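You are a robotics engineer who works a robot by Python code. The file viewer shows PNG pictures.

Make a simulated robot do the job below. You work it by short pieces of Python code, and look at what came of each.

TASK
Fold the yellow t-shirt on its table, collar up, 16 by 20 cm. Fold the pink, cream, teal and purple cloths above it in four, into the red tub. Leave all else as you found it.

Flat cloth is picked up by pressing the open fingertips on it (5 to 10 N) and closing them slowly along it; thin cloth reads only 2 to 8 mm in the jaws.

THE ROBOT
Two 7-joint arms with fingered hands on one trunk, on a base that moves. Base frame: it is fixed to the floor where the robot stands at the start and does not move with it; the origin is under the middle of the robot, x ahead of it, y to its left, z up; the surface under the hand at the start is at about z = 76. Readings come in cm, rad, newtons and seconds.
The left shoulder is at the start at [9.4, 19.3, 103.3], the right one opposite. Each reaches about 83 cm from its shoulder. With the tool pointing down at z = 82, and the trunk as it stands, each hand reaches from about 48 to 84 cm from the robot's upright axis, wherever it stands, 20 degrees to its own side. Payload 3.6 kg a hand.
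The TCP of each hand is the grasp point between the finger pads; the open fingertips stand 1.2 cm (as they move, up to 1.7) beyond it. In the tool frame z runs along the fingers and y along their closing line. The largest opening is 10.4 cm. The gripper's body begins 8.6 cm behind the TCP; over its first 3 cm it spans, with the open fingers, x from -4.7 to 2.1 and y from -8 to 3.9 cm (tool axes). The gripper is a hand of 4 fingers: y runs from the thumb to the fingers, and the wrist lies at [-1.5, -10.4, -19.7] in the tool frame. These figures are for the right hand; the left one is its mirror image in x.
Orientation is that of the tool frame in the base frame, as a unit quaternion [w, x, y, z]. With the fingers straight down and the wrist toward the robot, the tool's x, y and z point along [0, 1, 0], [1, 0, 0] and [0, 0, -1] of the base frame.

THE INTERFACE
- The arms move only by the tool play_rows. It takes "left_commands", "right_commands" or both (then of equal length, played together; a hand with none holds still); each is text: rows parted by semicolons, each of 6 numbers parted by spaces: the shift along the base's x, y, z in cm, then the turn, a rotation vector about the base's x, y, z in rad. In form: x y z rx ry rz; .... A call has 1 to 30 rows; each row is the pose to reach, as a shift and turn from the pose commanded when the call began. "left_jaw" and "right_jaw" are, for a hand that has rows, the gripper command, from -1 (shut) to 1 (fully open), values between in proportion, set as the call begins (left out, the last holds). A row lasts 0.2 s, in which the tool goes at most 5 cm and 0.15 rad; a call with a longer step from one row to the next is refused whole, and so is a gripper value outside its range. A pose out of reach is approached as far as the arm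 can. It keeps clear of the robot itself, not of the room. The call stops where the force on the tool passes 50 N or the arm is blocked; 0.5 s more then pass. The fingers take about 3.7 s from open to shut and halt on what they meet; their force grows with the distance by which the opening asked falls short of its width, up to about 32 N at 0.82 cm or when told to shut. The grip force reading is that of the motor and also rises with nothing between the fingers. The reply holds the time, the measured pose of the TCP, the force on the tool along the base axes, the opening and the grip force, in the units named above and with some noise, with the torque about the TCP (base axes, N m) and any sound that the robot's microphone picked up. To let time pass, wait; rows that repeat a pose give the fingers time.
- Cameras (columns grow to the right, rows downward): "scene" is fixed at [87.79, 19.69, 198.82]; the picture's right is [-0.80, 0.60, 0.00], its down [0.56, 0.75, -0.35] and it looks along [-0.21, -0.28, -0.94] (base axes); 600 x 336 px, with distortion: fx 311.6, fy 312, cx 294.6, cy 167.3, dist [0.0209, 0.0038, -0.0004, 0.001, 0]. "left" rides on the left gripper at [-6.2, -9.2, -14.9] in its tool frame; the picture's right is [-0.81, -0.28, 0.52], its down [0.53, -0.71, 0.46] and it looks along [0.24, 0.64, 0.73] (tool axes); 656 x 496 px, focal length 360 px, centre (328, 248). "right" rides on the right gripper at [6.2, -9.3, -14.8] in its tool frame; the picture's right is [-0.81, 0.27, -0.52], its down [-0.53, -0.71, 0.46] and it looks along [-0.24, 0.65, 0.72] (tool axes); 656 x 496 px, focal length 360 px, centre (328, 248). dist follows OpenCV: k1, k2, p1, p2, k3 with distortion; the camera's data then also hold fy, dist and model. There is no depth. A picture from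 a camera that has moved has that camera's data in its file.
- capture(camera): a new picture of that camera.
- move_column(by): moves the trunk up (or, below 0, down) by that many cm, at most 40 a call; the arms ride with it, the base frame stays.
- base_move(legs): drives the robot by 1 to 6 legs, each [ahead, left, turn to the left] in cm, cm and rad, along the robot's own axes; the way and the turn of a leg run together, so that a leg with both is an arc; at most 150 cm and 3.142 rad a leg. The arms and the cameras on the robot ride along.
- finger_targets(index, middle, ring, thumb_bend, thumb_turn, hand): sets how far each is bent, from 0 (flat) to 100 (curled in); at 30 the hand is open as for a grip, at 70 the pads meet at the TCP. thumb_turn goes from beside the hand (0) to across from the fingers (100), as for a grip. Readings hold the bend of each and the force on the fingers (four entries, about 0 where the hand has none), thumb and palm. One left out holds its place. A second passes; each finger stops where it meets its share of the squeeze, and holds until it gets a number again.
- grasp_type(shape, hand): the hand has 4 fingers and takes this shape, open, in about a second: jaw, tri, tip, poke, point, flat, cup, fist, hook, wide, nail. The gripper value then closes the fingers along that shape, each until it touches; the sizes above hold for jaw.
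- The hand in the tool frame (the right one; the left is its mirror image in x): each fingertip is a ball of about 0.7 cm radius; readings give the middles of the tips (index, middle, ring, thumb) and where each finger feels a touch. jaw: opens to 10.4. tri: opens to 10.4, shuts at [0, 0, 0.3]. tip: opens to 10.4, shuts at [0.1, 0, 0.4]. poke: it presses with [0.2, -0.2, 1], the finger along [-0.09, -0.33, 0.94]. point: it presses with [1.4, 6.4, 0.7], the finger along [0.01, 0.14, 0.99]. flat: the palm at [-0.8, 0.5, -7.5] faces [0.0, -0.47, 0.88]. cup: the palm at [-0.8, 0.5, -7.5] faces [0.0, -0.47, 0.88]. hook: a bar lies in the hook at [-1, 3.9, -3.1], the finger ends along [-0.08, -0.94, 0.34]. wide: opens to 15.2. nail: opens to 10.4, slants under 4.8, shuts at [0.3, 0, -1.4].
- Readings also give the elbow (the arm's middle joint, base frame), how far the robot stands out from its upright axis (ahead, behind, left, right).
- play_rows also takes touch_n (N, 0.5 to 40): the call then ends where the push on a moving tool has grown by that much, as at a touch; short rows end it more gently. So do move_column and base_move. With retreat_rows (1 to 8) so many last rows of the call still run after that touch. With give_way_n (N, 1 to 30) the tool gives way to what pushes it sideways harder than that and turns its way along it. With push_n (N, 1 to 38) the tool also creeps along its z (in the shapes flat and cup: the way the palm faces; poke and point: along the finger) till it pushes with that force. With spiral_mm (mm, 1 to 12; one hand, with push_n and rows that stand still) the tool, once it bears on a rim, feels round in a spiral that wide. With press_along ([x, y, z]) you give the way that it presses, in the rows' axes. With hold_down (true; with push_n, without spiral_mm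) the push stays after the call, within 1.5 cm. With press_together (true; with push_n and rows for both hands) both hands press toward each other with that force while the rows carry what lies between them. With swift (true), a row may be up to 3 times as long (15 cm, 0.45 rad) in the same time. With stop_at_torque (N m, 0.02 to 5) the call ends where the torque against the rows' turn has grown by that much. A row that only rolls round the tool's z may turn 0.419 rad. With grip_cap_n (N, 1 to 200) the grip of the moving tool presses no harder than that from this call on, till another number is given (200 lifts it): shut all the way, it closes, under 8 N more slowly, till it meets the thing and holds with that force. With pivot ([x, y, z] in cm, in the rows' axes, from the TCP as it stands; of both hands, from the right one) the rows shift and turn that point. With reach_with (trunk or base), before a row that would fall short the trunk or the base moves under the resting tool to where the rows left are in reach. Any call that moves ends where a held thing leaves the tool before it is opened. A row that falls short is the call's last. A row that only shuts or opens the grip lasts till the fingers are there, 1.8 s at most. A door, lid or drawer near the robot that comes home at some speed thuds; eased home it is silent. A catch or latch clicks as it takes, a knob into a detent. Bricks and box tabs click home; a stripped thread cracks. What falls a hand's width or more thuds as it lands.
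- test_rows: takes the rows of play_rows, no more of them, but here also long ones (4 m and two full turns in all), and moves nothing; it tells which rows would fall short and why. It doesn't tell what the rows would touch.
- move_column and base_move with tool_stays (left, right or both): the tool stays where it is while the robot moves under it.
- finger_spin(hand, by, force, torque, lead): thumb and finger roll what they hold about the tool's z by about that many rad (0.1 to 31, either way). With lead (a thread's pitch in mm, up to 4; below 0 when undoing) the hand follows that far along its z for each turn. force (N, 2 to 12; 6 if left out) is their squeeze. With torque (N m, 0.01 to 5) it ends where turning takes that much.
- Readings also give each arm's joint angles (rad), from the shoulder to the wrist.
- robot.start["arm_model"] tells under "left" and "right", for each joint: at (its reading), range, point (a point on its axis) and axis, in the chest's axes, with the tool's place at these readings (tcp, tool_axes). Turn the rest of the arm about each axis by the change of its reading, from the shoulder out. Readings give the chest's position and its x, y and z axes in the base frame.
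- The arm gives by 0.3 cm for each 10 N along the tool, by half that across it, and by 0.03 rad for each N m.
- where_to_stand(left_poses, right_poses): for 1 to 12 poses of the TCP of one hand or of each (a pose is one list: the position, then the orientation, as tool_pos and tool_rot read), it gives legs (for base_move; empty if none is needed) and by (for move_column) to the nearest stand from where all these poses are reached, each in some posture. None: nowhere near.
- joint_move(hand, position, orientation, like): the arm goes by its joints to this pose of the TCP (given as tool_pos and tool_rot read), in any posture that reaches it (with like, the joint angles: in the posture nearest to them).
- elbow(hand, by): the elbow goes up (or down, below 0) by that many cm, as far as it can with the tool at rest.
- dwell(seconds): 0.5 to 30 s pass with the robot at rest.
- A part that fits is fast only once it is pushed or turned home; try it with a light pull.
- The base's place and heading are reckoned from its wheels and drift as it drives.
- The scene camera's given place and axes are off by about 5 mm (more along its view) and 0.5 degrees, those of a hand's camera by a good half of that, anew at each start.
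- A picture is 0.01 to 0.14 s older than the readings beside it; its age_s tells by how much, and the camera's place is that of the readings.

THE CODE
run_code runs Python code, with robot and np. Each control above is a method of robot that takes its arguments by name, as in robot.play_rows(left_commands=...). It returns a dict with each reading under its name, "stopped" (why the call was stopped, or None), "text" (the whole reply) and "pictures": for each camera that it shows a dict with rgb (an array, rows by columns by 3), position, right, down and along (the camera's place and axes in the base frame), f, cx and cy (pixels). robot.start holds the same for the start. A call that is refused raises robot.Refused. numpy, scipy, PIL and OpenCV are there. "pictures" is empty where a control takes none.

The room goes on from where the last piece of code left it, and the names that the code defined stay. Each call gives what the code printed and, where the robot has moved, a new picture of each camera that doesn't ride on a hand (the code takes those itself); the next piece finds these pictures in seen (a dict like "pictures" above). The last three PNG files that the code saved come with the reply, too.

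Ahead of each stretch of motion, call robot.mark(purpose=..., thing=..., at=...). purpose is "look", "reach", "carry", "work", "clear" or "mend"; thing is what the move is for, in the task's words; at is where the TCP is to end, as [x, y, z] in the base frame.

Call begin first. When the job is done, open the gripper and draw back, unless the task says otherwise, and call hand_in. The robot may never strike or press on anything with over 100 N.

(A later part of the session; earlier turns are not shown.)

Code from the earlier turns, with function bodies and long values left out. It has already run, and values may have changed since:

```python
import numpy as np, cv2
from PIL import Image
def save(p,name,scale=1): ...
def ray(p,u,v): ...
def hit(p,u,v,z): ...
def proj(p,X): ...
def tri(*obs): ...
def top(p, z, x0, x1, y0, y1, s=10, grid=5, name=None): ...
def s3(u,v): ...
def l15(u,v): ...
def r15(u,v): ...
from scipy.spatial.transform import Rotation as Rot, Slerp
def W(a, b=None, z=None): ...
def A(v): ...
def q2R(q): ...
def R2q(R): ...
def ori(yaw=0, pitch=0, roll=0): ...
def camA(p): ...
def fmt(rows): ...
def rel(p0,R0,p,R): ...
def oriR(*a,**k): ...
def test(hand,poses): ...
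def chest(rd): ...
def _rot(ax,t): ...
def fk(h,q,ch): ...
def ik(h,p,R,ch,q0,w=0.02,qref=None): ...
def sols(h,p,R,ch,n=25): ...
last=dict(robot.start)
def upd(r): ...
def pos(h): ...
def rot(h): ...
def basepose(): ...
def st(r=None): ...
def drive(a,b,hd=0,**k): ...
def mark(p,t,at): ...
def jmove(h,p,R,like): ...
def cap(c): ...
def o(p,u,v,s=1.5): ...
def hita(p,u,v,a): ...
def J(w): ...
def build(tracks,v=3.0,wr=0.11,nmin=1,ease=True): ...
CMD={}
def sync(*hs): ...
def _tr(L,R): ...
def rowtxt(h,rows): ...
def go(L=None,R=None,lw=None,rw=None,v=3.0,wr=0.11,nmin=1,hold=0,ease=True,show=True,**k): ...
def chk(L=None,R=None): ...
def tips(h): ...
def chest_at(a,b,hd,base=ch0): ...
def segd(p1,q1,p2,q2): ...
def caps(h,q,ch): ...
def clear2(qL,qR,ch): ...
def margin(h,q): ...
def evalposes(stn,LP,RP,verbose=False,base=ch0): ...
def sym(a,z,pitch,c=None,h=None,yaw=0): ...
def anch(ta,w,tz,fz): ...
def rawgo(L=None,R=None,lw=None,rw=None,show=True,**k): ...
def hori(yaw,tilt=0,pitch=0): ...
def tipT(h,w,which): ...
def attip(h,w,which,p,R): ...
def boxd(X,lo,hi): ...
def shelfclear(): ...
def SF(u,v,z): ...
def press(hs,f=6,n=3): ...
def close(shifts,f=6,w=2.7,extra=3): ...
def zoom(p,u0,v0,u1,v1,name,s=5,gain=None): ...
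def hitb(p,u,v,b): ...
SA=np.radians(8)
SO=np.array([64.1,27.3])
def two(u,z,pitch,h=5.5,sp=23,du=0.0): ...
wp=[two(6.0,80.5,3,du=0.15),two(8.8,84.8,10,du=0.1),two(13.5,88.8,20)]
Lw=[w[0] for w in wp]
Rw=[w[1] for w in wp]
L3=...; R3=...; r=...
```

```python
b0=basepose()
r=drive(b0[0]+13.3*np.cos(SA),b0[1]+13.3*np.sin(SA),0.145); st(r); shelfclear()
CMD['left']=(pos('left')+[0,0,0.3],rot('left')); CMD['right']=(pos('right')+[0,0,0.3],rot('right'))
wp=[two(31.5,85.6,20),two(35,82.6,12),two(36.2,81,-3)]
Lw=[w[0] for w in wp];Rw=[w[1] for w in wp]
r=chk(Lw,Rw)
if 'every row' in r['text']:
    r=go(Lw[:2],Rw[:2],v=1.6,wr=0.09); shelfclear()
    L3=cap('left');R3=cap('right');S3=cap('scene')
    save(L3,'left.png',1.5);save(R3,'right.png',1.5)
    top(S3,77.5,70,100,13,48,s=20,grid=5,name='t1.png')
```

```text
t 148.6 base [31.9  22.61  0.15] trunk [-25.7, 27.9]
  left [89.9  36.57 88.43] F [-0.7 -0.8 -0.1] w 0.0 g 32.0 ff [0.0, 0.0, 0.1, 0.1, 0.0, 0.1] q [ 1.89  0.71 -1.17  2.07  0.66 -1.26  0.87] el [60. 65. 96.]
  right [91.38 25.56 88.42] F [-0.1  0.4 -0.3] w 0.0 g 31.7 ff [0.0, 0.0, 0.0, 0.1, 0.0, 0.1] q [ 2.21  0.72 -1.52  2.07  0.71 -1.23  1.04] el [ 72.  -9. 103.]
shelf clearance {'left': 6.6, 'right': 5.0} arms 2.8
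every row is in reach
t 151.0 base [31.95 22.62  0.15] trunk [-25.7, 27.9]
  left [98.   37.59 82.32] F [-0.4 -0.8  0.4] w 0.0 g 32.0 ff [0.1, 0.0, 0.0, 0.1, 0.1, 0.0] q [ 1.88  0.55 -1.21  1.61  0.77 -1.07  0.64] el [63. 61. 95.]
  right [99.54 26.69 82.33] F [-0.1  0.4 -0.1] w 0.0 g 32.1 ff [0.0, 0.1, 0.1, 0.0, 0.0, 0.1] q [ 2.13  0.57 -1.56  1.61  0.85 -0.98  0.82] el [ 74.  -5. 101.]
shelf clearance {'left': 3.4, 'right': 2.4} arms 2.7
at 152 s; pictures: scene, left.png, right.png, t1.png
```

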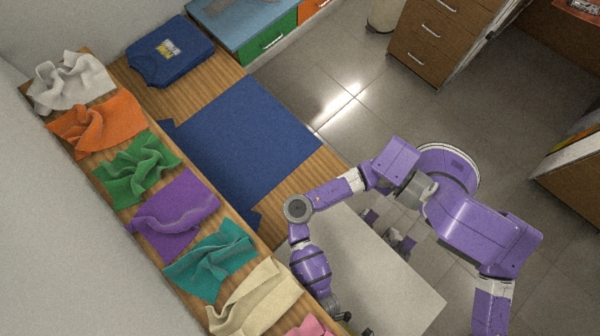

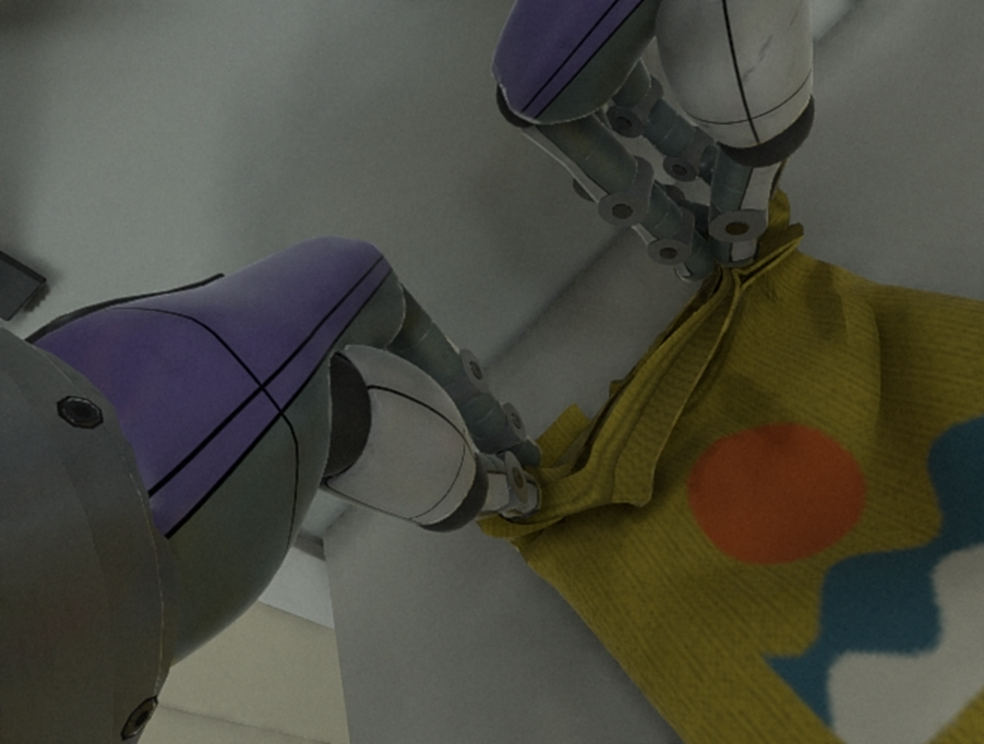

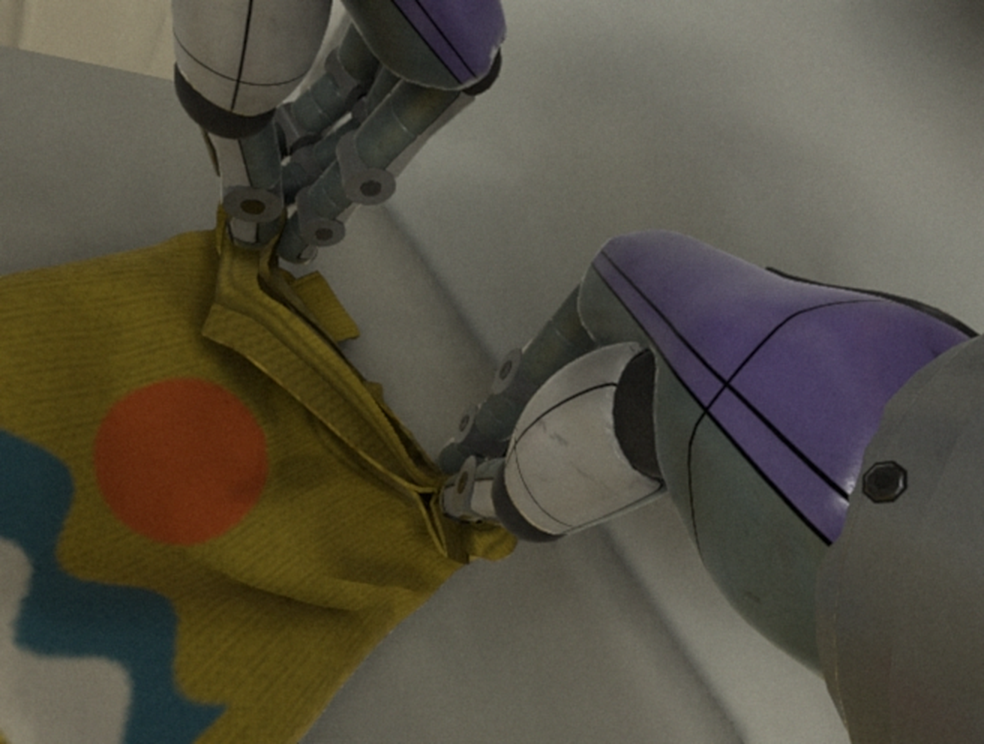

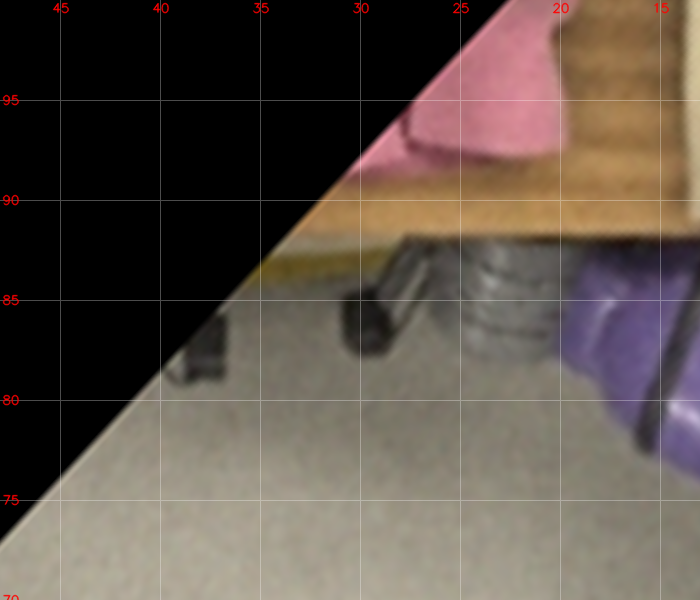

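```python
wp=[two(36.4,80.8,-14)]
Lw=[w[0] for w in wp];Rw=[w[1] for w in wp]
r=chk(Lw,Rw)
if 'every row' in r['text']:
    r=go(Lw,Rw,v=1.2,wr=0.08,show=False); shelfclear()
    wp=[two(38.3,80.8,-10,h=5.2)]
    r=go([w[0] for w in wp],[w[1] for w in wp],lw=2.5,rw=2.5,nmin=5)
    L3=cap('left');R3=cap('right')
    save(L3,'left.png',1.5);save(R3,'right.png',1.5)
    print(tips('left').round(1),tips('right').round(1))
```

```text
every row is in reach
shelf clearance {'left': 0.4, 'right': 0.8} arms 2.9
t 159.0 base [31.95 22.62  0.15] trunk [-25.7, 27.9]
  left [101.29  37.83  80.53] F [-0.   0.5  0.2] w 2.75 g 0.1 ff [0.0, 0.0, 0.1, 0.1, 0.0, 0.1] q [ 2.02  0.23 -1.18  0.89  1.16 -1.25  0.2 ] el [68. 52. 98.]
  right [102.74  27.53  80.53] F [-0.1 -0.6  0.1] w 2.76 g 0.0 ff [0.0, 0.0, 0.0, 0.0, 0.1, 0.0] q [ 2.12  0.3  -1.45  0.94  1.41 -1.1   0.27] el [ 75.   3. 101.]
[[103.   36.7  79.8]
 [103.4  38.3  79.7]
 [103.8  40.1  80. ]
 [ 99.2  38.4  80.7]] [[104.1  29.   80. ]
 [104.9  27.6  79.8]
 [105.8  26.3  80. ]
 [101.   26.4  80.6]]
at 159 s; pictures: scene, left.png, right.png
```

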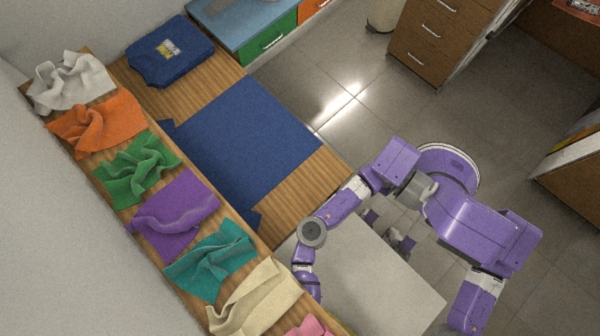

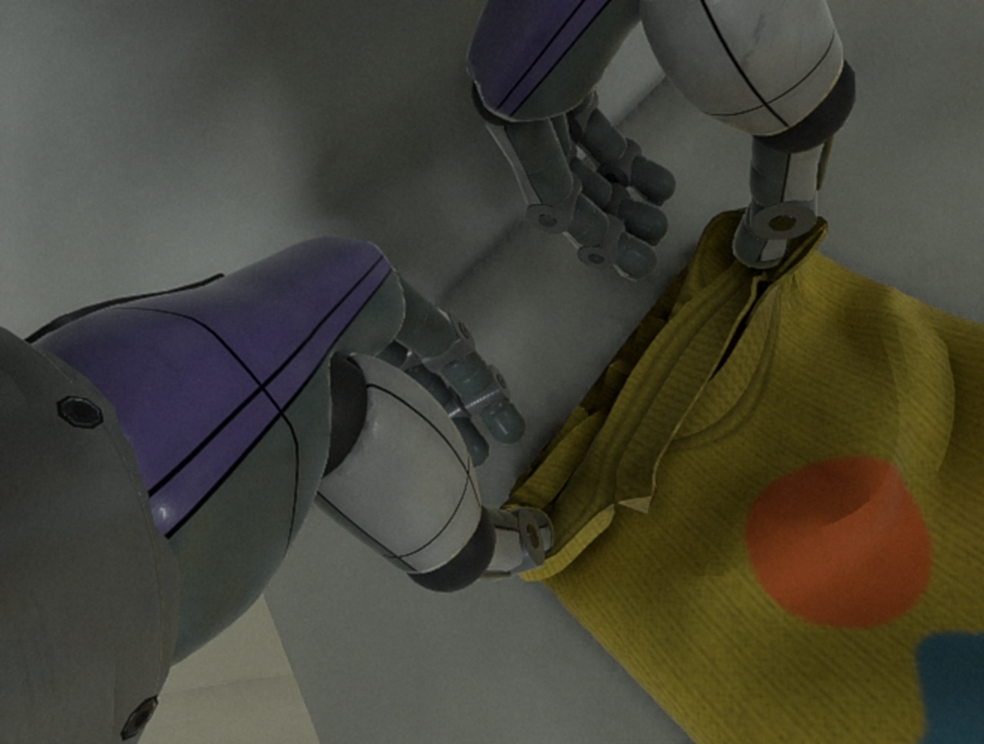

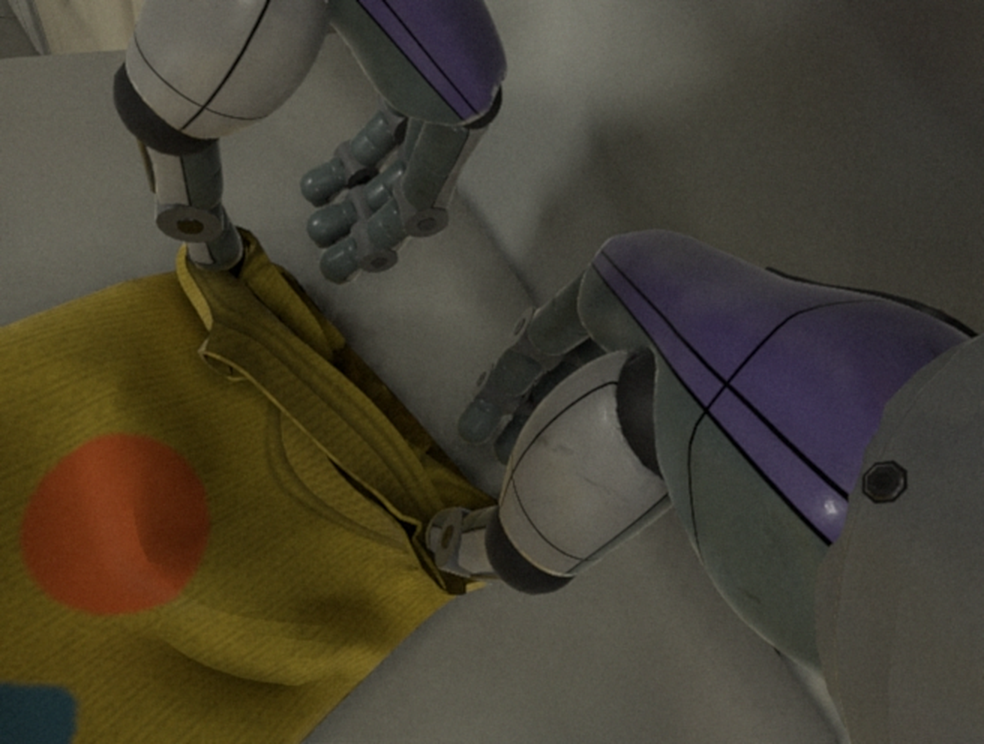

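```python
def UV(p): 
    d=np.array(p[:2])-SO; return np.array([d[0]*np.cos(SA)+d[1]*np.sin(SA),-d[0]*np.sin(SA)+d[1]*np.cos(SA),p[2]]).round(1)
for n,l,r_ in [('collar tip L',(650,511),(199,350)),('sun',(840,541),(116,524)),('front neck',(722,432),(300,500)),('back edge mid',(712,378),(332,462))]:
    X,e=tri(o(L3,*l),o(R3,*r_)); print(n,X,UV(X),e)
mark('work','yellow t-shirt: smooth the collar flat',SF(37,5,79))
wp=[two(38,82.6,6,h=5.6),two(33,83,12,h=5.6),two(29.5,82.3,8,h=5.6)]
Lw=[w[0] for w in wp];Rw=[w[1] for w in wp]
r=chk(Lw,Rw)
if 'every row' in r['text']:
    r=go(Lw,Rw,lw=1.5,rw=1.5,v=1.8,wr=0.1); shelfclear()
    L3=cap('left');R3=cap('right')
    save(L3,'left.png',1.5);save(R3,'right.png',1.5)
    a2=top(L3,78.5,80,110,18,46,s=22,grid=5); b=top(R3,78.5,80,110,18,46,s=22,grid=5)
    Image.fromarray(np.hstack([a2,b])).save('t1.png')
```

```text
collar tip L [96.7 34.8 81.8] [33.3  2.9 81.8] [0.03, 0.03]
sun [93.2 31.9 80.3] [29.5  0.5 80.3] [0.13, 0.13]
front neck [98.5 30.8 74.2] [34.6 -1.3 74.2] [0.21, 0.21]
back edge mid [98.7 30.6 79.9] [34.7 -1.5 79.9] [0.06, 0.06]
every row is in reach
t 161.3 base [31.95 22.62  0.15] trunk [-25.7, 27.9]
  left [92.46 36.93 82.  ] F [-0.1  0.2  0. ] w 1.53 g 0.1 ff [0.1, 0.1, 0.0, 0.1, 0.1, 0.1] q [ 1.88  0.64 -1.24  1.82  0.8  -1.18  0.75] el [62. 63. 95.]
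  right [94.05 25.81 82.05] F [-0.2 -0.3  0. ] w 1.53 g 0.1 ff [0.0, 0.0, 0.1, 0.0, 0.1, 0.0] q [ 2.15  0.66 -1.57  1.82  0.88 -1.07  0.92] el [ 73.  -8. 101.]
shelf clearance {'left': 5.1, 'right': 3.0} arms 3.0
at 161 s; pictures: scene, left.png, right.png, t1.png
```

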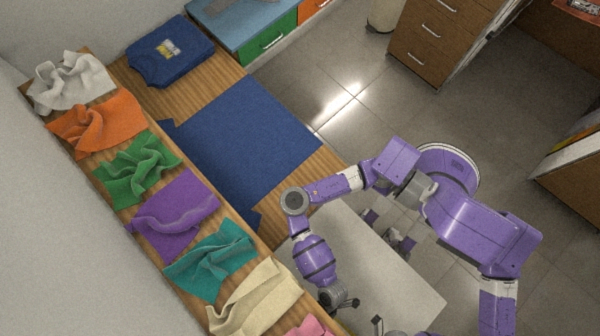

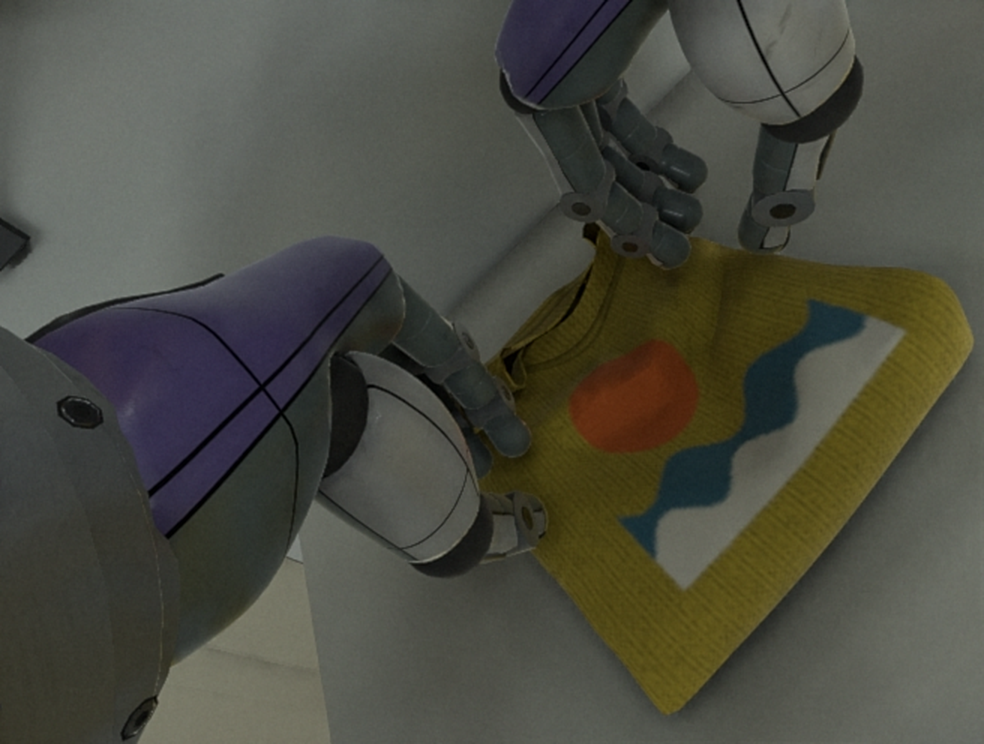

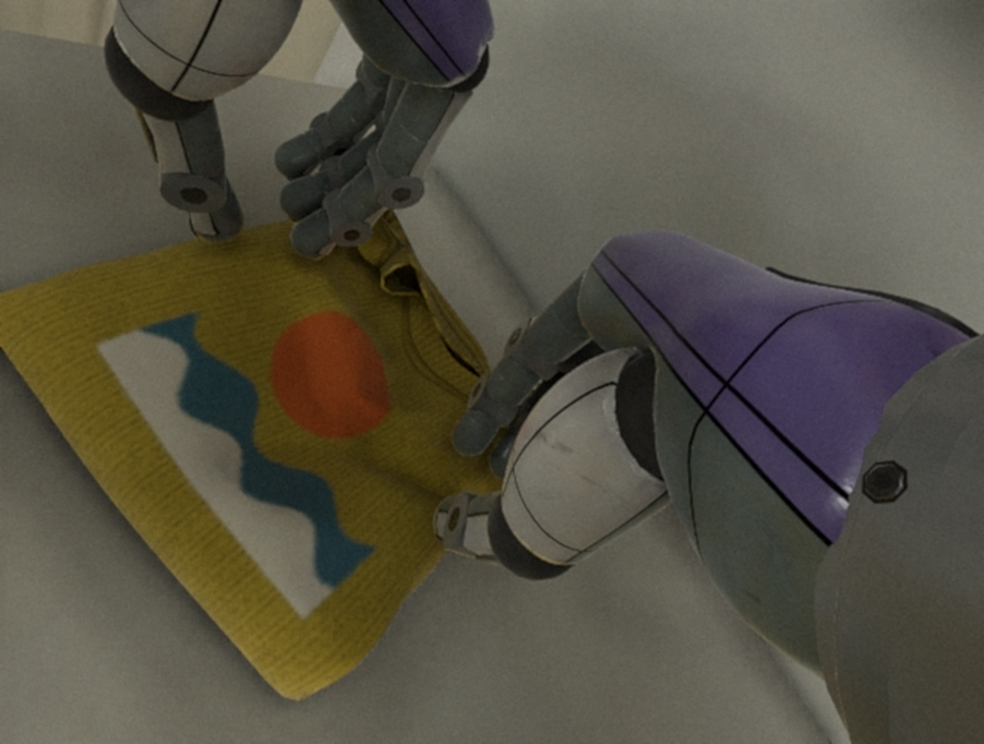

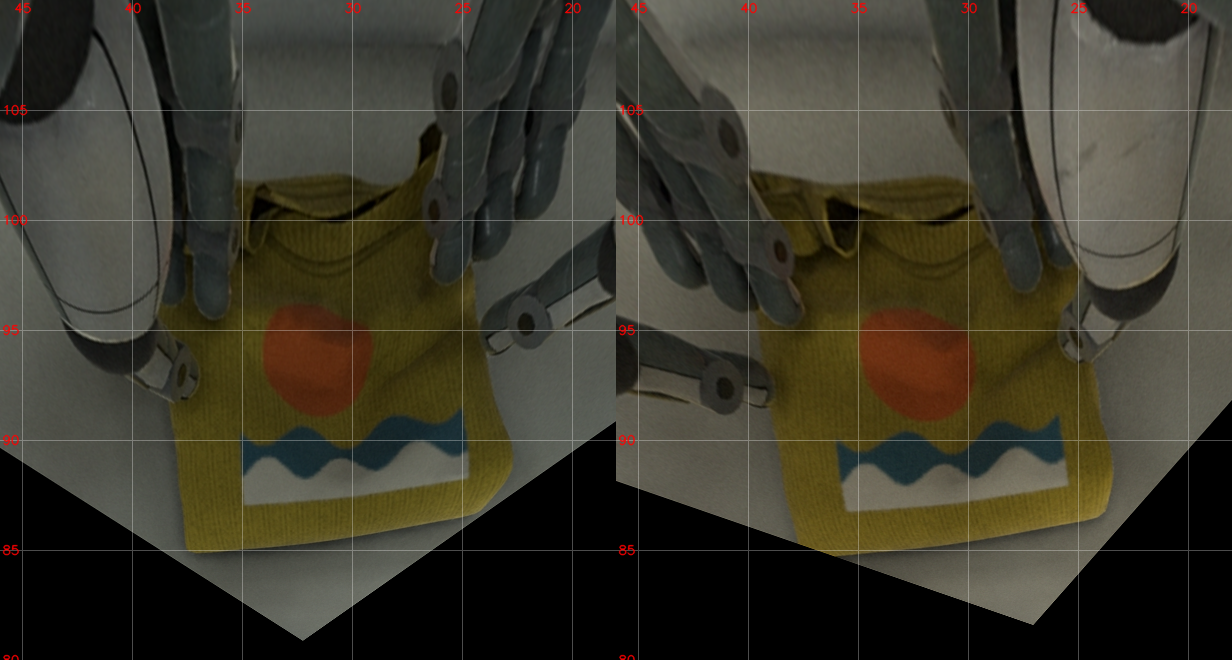

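```python
def hori2(h,yaw,tilt=0,side=0,pitch=0):
    return hori(yaw,tilt,pitch)*Rot.from_rotvec([0,np.radians(side)*(1 if h=='right' else -1),0])
def pinpose(h,th,yaw,w,fz,side):
    best=None
    for t in np.arange(-30,35,0.25):
        R_=hori2(h,yaw,t,side); p,_=attip(h,w,'thumb',th,R_)
        e=abs((p+A(R_.apply(tipT(h,w,'mid'))))[2]-fz)
        if best is None or e<best[0]: best=(e,p,R_)
    return best[1],best[2]
thL=SF(29.3,5.5,77.8); thR=SF(29.3,-5.5,77.8)
l0=pinpose('left',thL,8-10,1.5,78.7,9); r0=pinpose('right',thR,8+10,1.5,78.7,9)
Lr=[];Rr=[]
for i in range(1,19):
    w=float(np.clip(1.5+2.6*0.2*i,1.5,10.4)); fz=np.interp(w,[1.5,5,10.4],[78.7,78.9,78.2])
    Lr.append(pinpose('left',thL,8-10,w,fz,9)); Rr.append(pinpose('right',thR,8+10,w,fz,9))
r=chk([l0,Lr[8],Lr[-1]],[r0,Rr[8],Rr[-1]])
if 'every row' in r['text']:
    r=go([(l0[0]+[0,0,2],l0[1]),l0],[(r0[0]+[0,0,2],r0[1]),r0],v=1.0,wr=0.08); shelfclear()
    print(tips('left').round(1),tips('right').round(1))
    r=rawgo(Lr,Rr,lw=10.4,rw=10.4); shelfclear()
    print(tips('left').round(1),tips('right').round(1))
    L3=cap('left');R3=cap('right')
    save(L3,'left.png',1.5);save(R3,'right.png',1.5)
    a2=top(L3,77.8,80,110,18,46,s=22,grid=5); b=top(R3,77.8,80,110,18,46,s=22,grid=5)
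    Image.fromarray(np.hstack([a2,b])).save('t1.png')
```

```text
every row is in reach
t 163.6 base [31.95 22.62  0.15] trunk [-25.7, 27.9]
  left [93.61 36.84 78.59] F [-0.9 -0.1  3.8] w 1.43 g 0.0 ff [0.0, 0.1, 0.0, 0.1, 0.0, 0.0] q [ 1.63  0.69 -1.19  1.91  0.34 -0.98  1.15] el [58. 64. 90.]
  right [95.07 26.33 78.53] F [-0.4 -0.2  2.2] w 1.54 g 0.1 ff [0.0, 0.0, 0.1, 0.1, 0.0, 0.0] q [ 1.88  0.74 -1.51  1.91  0.33 -0.93  1.4 ] el [ 71. -10.  95.]
shelf clearance {'left': 13.4, 'right': 11.6} arms 4.5
[[95.  36.1 78.8]
 [95.2 37.9 78.5]
 [95.2 39.5 78.8]
 [92.5 36.8 77.8]] [[96.3 27.4 78.9]
 [96.9 25.9 78.6]
 [97.4 24.2 78.7]
 [93.8 26.  77.6]]
t 167.8 base [31.95 22.62  0.15] trunk [-25.7, 27.9]
  left [98.26 36.68 78.23] F [-0.7  0.4  0.8] w 9.33 g 0.1 ff [0.0, 0.0, 0.0, 0.1, 0.1, 0.0] q [ 1.84  0.48 -1.19  1.46  0.85 -1.1   0.82] el [64. 59. 94.]
  right [99.54 27.77 78.18] F [-0.4 -0.1  0.6] w 9.05 g 0.2 ff [0.0, 0.0, 0.1, 0.0, 0.0, 0.0] q [ 2.06  0.54 -1.55  1.47  1.   -0.92  0.98] el [74. -4. 99.]
shelf clearance {'left': 5.6, 'right': 5.1} arms 1.4
[[103.6  35.8  78.2]
 [104.2  37.5  78. ]
 [104.3  39.1  78.1]
 [ 92.7  36.8  77.8]] [[104.8  30.2  78.3]
 [105.5  28.6  77.9]
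 [106.1  27.1  78. ]
 [ 94.3  26.   77.8]]
at 169 s; pictures: scene, left.png, right.png, t1.png
```

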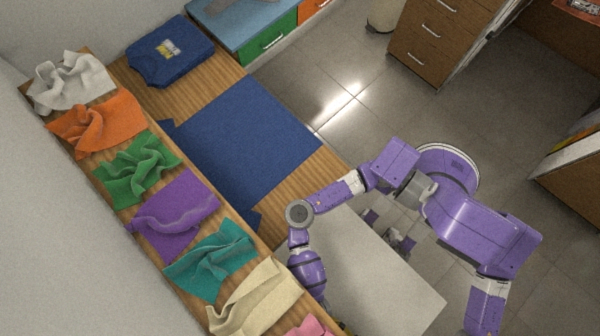

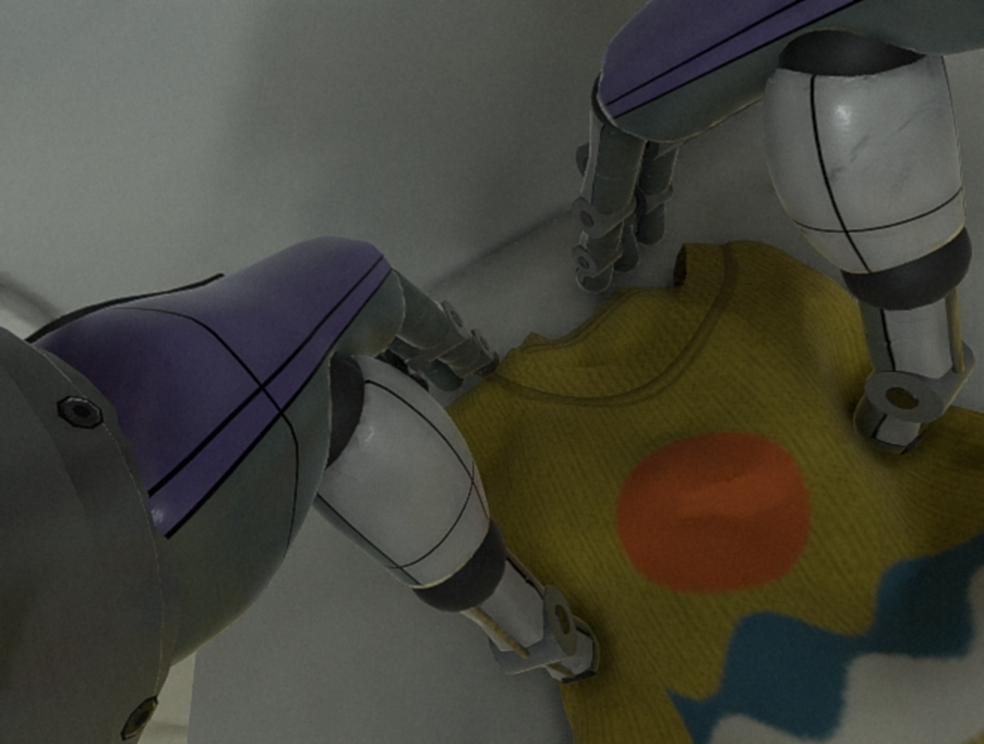

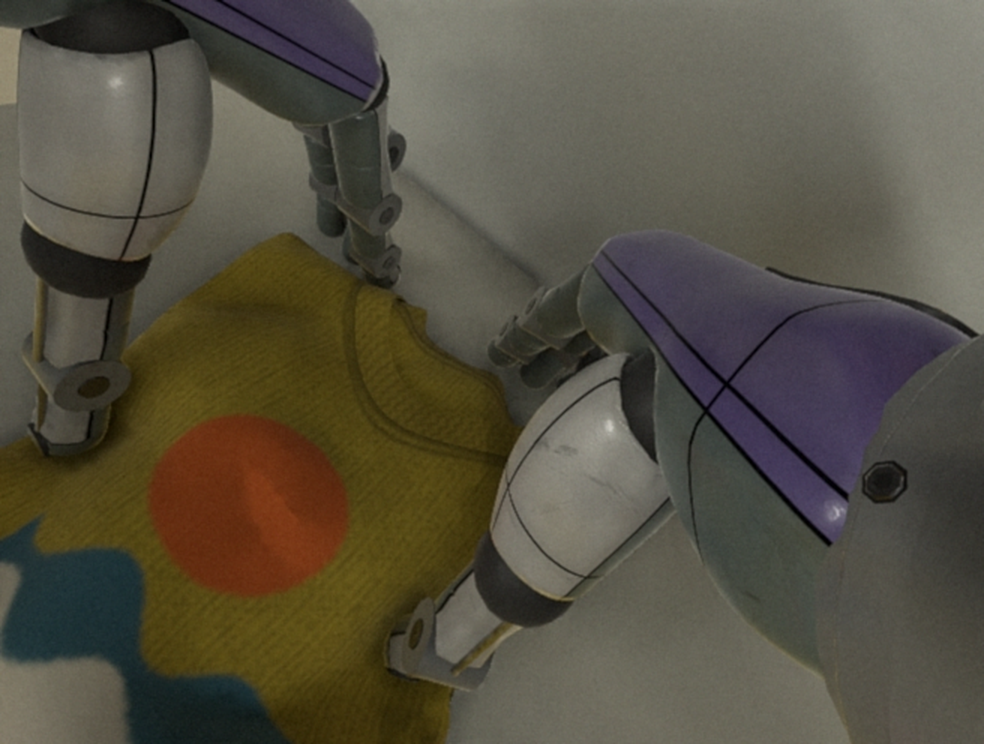

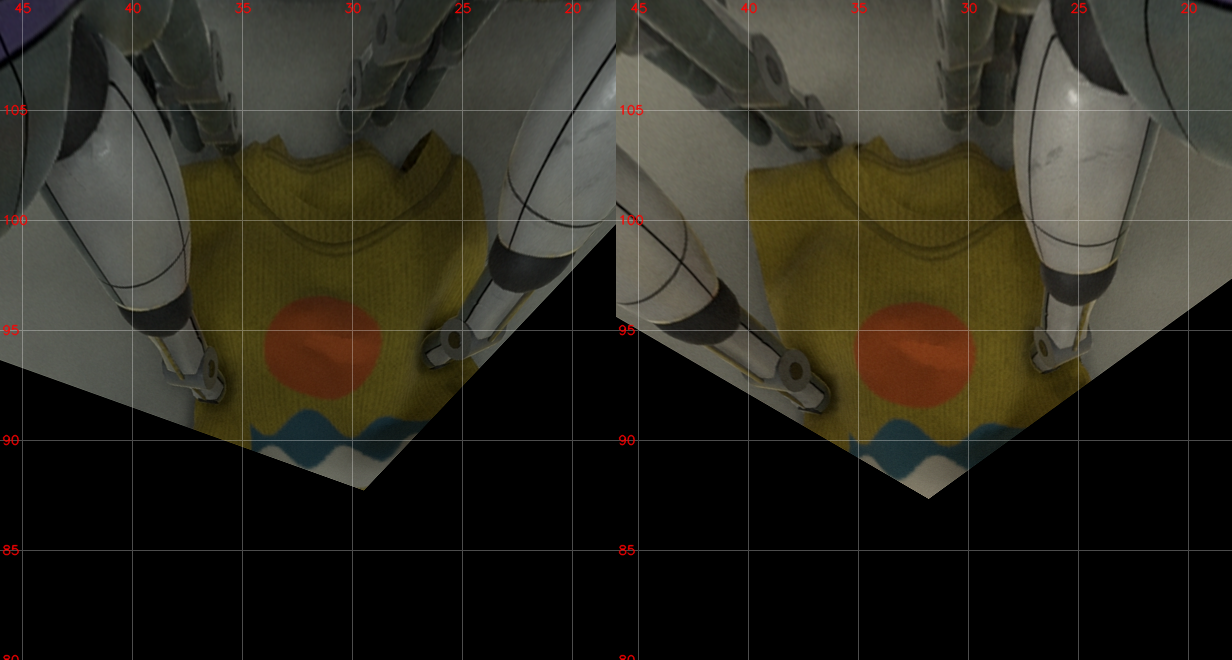

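```python
sync()
mark('clear','yellow t-shirt',SF(17,9,88))
def two2(u,z,pitch,h,sp,side=0):
    return (SF(u,h,z),hori2('left',8-sp,0,side,pitch)),(SF(u,-h,z),hori2('right',8+sp,0,side,pitch))
wp=[two2(34.6,81.5,6,5.4,11,8),two2(31,83.5,12,7,14,5),two2(22,87,8,9.5,20)]
Lw=[w[0] for w in wp];Rw=[w[1] for w in wp]
r=chk(Lw,Rw)
if 'every row' in r['text']:
    r=go(Lw,Rw,v=2.2,wr=0.1); shelfclear()
    L3=cap('left');R3=cap('right');S3=cap('scene')
    save(L3,'left.png',1.5);save(R3,'right.png',1.5)
    a2=top(L3,77.8,80,110,18,46,s=22,grid=5); b=top(R3,77.8,80,110,18,46,s=22,grid=5)
    Image.fromarray(np.clip(np.hstack([a2,b])*1.5,0,255).astype(np.uint8)).save('t1.png')
```

```text
every row is in reach
t 171.8 base [31.95 22.62  0.15] trunk [-25.7, 27.9]
  left [84.57 39.74 86.94] F [ 0.3 -0.3  0. ] w 9.8 g 0.1 ff [0.1, 0.1, 0.1, 0.1, 0.0, 0.0] q [ 1.93  0.84 -1.17  2.16  0.89 -1.36  0.9 ] el [58. 67. 98.]
  right [87.25 20.94 86.96] F [ 0.3 -0.3 -0.1] w 10.0 g 0.1 ff [0.1, 0.0, 0.1, 0.0, 0.0, 0.1] q [ 2.26  0.87 -1.56  2.17  0.94 -1.23  1.06] el [ 70. -13. 104.]
shelf clearance {'left': 8.7, 'right': 6.0} arms 9.7
at 173 s; pictures: scene, left.png, right.png, t1.png
```

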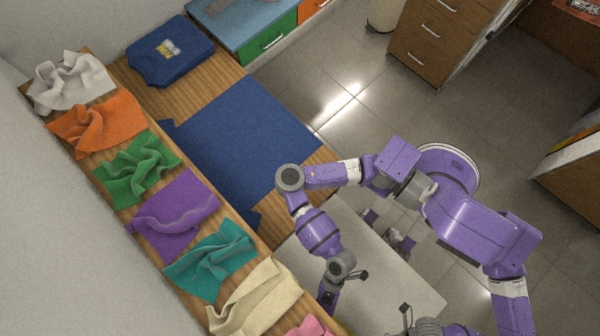

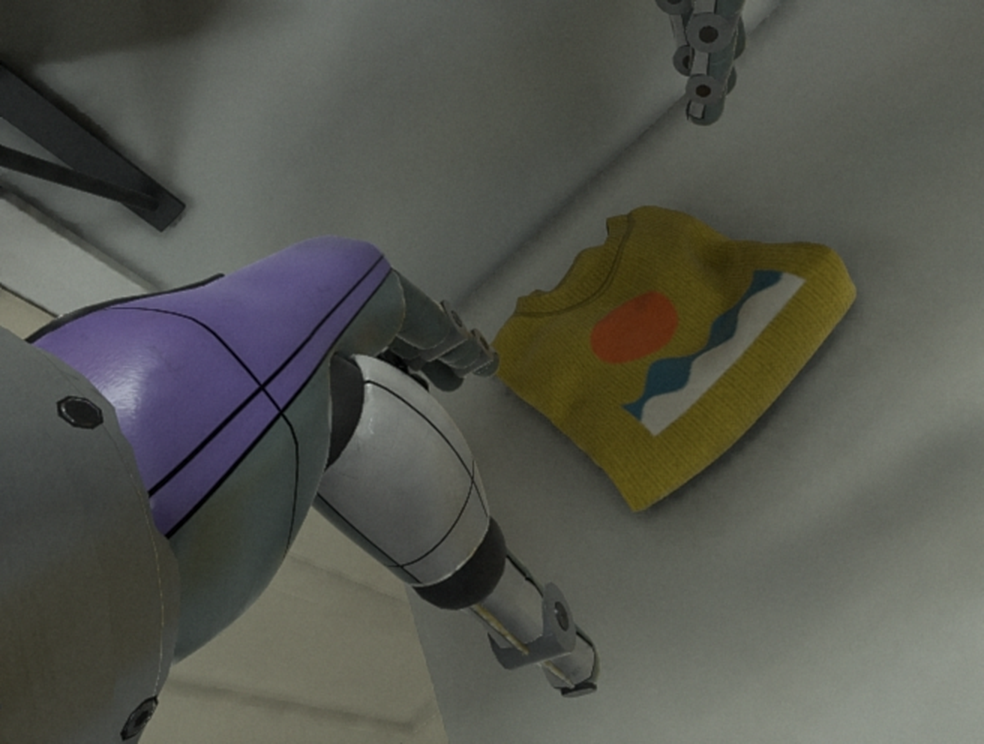

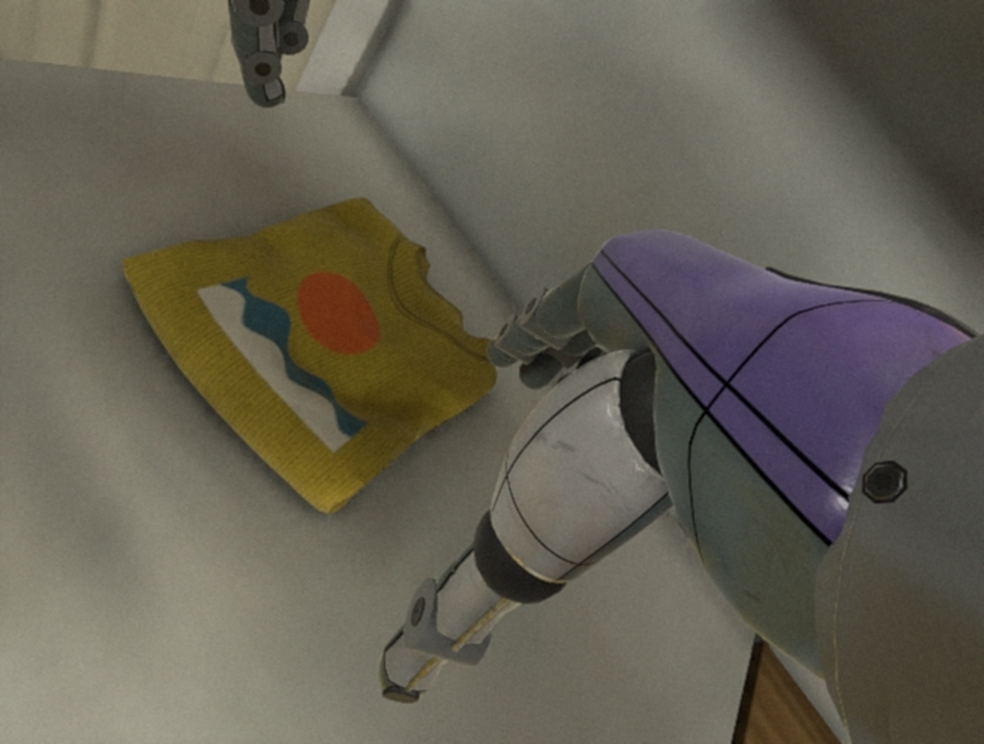

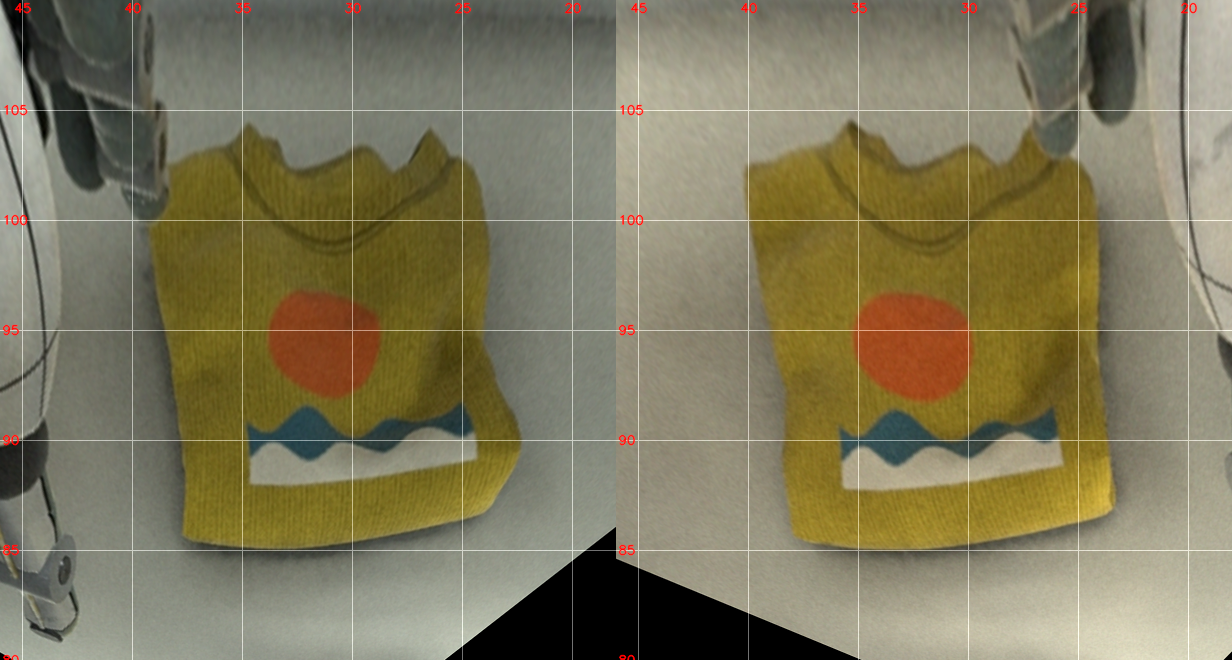

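```python
for n,l,r_ in [('fold L',(638,512),(124,265)),('fold R',(857,293),(330,513)),('print BL',(654,436),(198,289)),('print BR',(805,279),(337,451)),('print TL',(621,406),(246,279)),('print TR',(755,272),(365,426)),('sun',(635,327),(338,313)),('tip L',(517,298),(425,247)),('tip R',(609,218),(497,338)),('neck',(587,305),(410,311))]:
    X,e=tri(o(L3,*l),o(R3,*r_)); print(n,X,UV(X),e)
print('shoulder L',UV(hit(*o(R3,362,198),77.8)),UV(hit(*o(R3,362,198),77)))
a=zoom(L3,310,120,590,360,None,3); b=zoom(R3,70,120,350,360,None,3); Image.fromarray(np.hstack([a,b])).save('t1.png')
```

```text
fold L [85.5 37.5 77.9] [22.6  7.1 77.9] [0.04, 0.04]
fold R [87.4 23.4 76.9] [22.5 -7.1 76.9] [0.06, 0.06]
print BL [86.9 34.7 79.4] [23.6  4.2 79.4] [0.01, 0.01]
print BR [87.7 25.3 79.8] [23.1 -5.3 79.8] [0.03, 0.03]
print TL [89.4 34.8 79.3] [26.1  3.9 79.3] [0.05, 0.05]
print TR [90.2 25.8 79.3] [25.6 -5.1 79.3] [0.07, 0.07]
sun [92.4 31.5 79.7] [28.6  0.2 79.7] [0.01, 0.01]
tip L [103.3  34.8  78.7] [39.9  2.  78.7] [0.07, 0.07]
tip R [102.9  26.7  78.9] [38.3 -6.  78.9] [0.33, 0.33]
neck [100.7  31.7  76.3] [36.9 -0.7 76.3] [0.18, 0.18]
shoulder L [39.4  7.4 77.8] [40.5  7.9 77. ]
at 173 s; pictures: t1.png
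```

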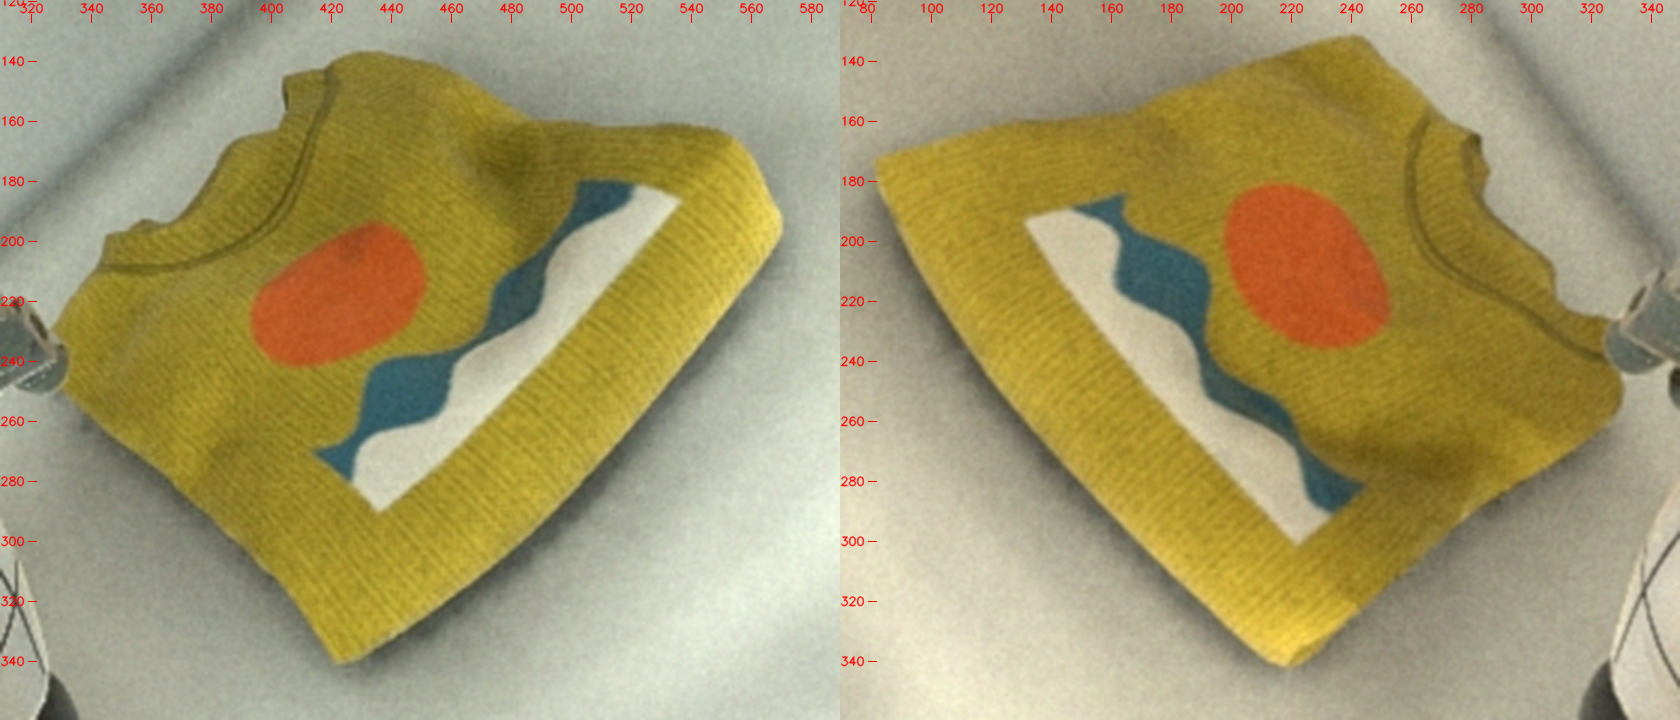

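```python
mark('work','yellow t-shirt: press and smooth the folded package',SF(29,4.5,78.3))
thL=SF(23.9,5.2,77.55); thR=SF(23.7,-5.2,77.55)
l0=pinpose('left',thL,8-10,1.5,78.4,10); r0=pinpose('right',thR,8+10,1.5,78.4,10)
Lr=[];Rr=[]
for i in range(1,19):
    w=float(np.clip(1.7+2.7*0.2*i,1.5,10.4)); fz=np.interp(w,[1.5,5,10.4],[78.4,78.8,78.6])
    Lr.append(pinpose('left',thL,8-10,w,fz,10)); Rr.append(pinpose('right',thR,8+10,w,fz,10))
r=chk([l0,Lr[8],Lr[-1]],[r0,Rr[8],Rr[-1]])
if 'every row' in r['text']:
    r=go([(l0[0]+[0,0,3.8],l0[1])],[(r0[0]+[0,0,3.8],r0[1])],lw=1.5,rw=1.5,nmin=15,show=False)
    r=go([l0],[r0],v=1.0); shelfclear()
    print(tips('left').round(1),tips('right').round(1))
    r=rawgo(Lr,Rr,lw=10.4,rw=10.4); shelfclear()
    print(tips('left').round(1),tips('right').round(1))
    mark('clear','yellow t-shirt',SF(22,9.5,87))
    wp=[two2(29,82.3,6,5,11,9),two2(22,87,8,9.5,20)]
    r=go([w[0] for w in wp],[w[1] for w in wp],v=2.2,wr=0.1)
    L3=cap('left');R3=cap('right');S3=cap('scene')
    a=zoom(L3,310,120,590,360,None,3); b=zoom(R3,70,120,350,360,None,3); Image.fromarray(np.hstack([a,b])).save('t2.png')
    a2=top(L3,77.8,80,110,18,46,s=22,grid=5); b=top(R3,77.8,80,110,18,46,s=22,grid=5)
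    Image.fromarray(np.clip(np.hstack([a2,b])*1.5,0,255).astype(np.uint8)).save('t1.png')
```

```text
every row is in reach
t 178.9 base [31.95 22.62  0.15] trunk [-25.7, 27.9]
  left [88.41 35.77 78.49] F [-1.2 -0.1  3. ] w 1.39 g 0.1 ff [0.0, 0.1, 0.0, 0.1, 0.0, 0.1] q [ 1.6   0.76 -1.22  2.11  0.29 -1.09  1.25] el [56. 65. 90.]
  right [89.52 25.79 78.55] F [-0.6 -0.1  2.9] w 1.42 g 0.1 ff [0.0, 0.0, 0.0, 0.0, 0.0, 0.0] q [ 1.88  0.81 -1.57  2.13  0.26 -1.05  1.52] el [ 69. -12.  96.]
shelf clearance {'left': 16.5, 'right': 14.3} arms 4.3
[[89.8 35.1 78.7]
 [90.  36.7 78.5]
 [90.1 38.4 78.5]
 [87.2 35.7 77.7]] [[90.8 26.9 78.9]
 [91.4 25.4 78.6]
 [91.9 23.7 78.7]
 [88.4 25.5 77.8]]
t 183.2 base [31.95 22.62  0.15] trunk [-25.7, 27.9]
  left [93.02 35.61 78.52] F [-0.4  0.   1. ] w 9.61 g 0.1 ff [0.0, 0.0, 0.0, 0.0, 0.1, 0.0] q [ 1.79  0.61 -1.23  1.76  0.74 -1.13  1.01] el [61. 62. 93.]
  right [93.96 27.21 78.57] F [-0.3 -0.6  0.2] w 9.47 g 0.0 ff [0.0, 0.0, 0.0, 0.0, 0.0, 0.1] q [ 2.05  0.66 -1.57  1.79  0.8  -0.99  1.23] el [73. -8. 99.]
shelf clearance {'left': 7.8, 'right': 6.6} arms 1.5
[[98.7 34.7 79. ]
 [99.  36.4 78.6]
 [99.2 38.1 78.8]
 [87.2 35.8 77.8]] [[ 99.3  29.6  79. ]
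 [ 99.9  28.1  78.7]
 [100.5  26.5  78.8]
 [ 88.4  25.5  77.8]]
t 185.6 base [31.95 22.62  0.15] trunk [-25.7, 27.9]
  left [84.66 39.76 86.95] F [-0.2  0.1  0.3] w 10.27 g 0.1 ff [0.0, 0.0, 0.1, 0.1, 0.0, 0.0] q [ 1.93  0.83 -1.17  2.16  0.89 -1.36  0.9 ] el [58. 67. 98.]
  right [87.2  20.91 86.95] F [-0.  -0.2 -0.2] w 9.47 g 0.0 ff [0.0, 0.1, 0.0, 0.0, 0.1, 0.1] q [ 2.28  0.87 -1.58  2.17  0.95 -1.22  1.07] el [ 70. -14. 105.]
at 187 s; pictures: scene, t2.png, t1.png
```

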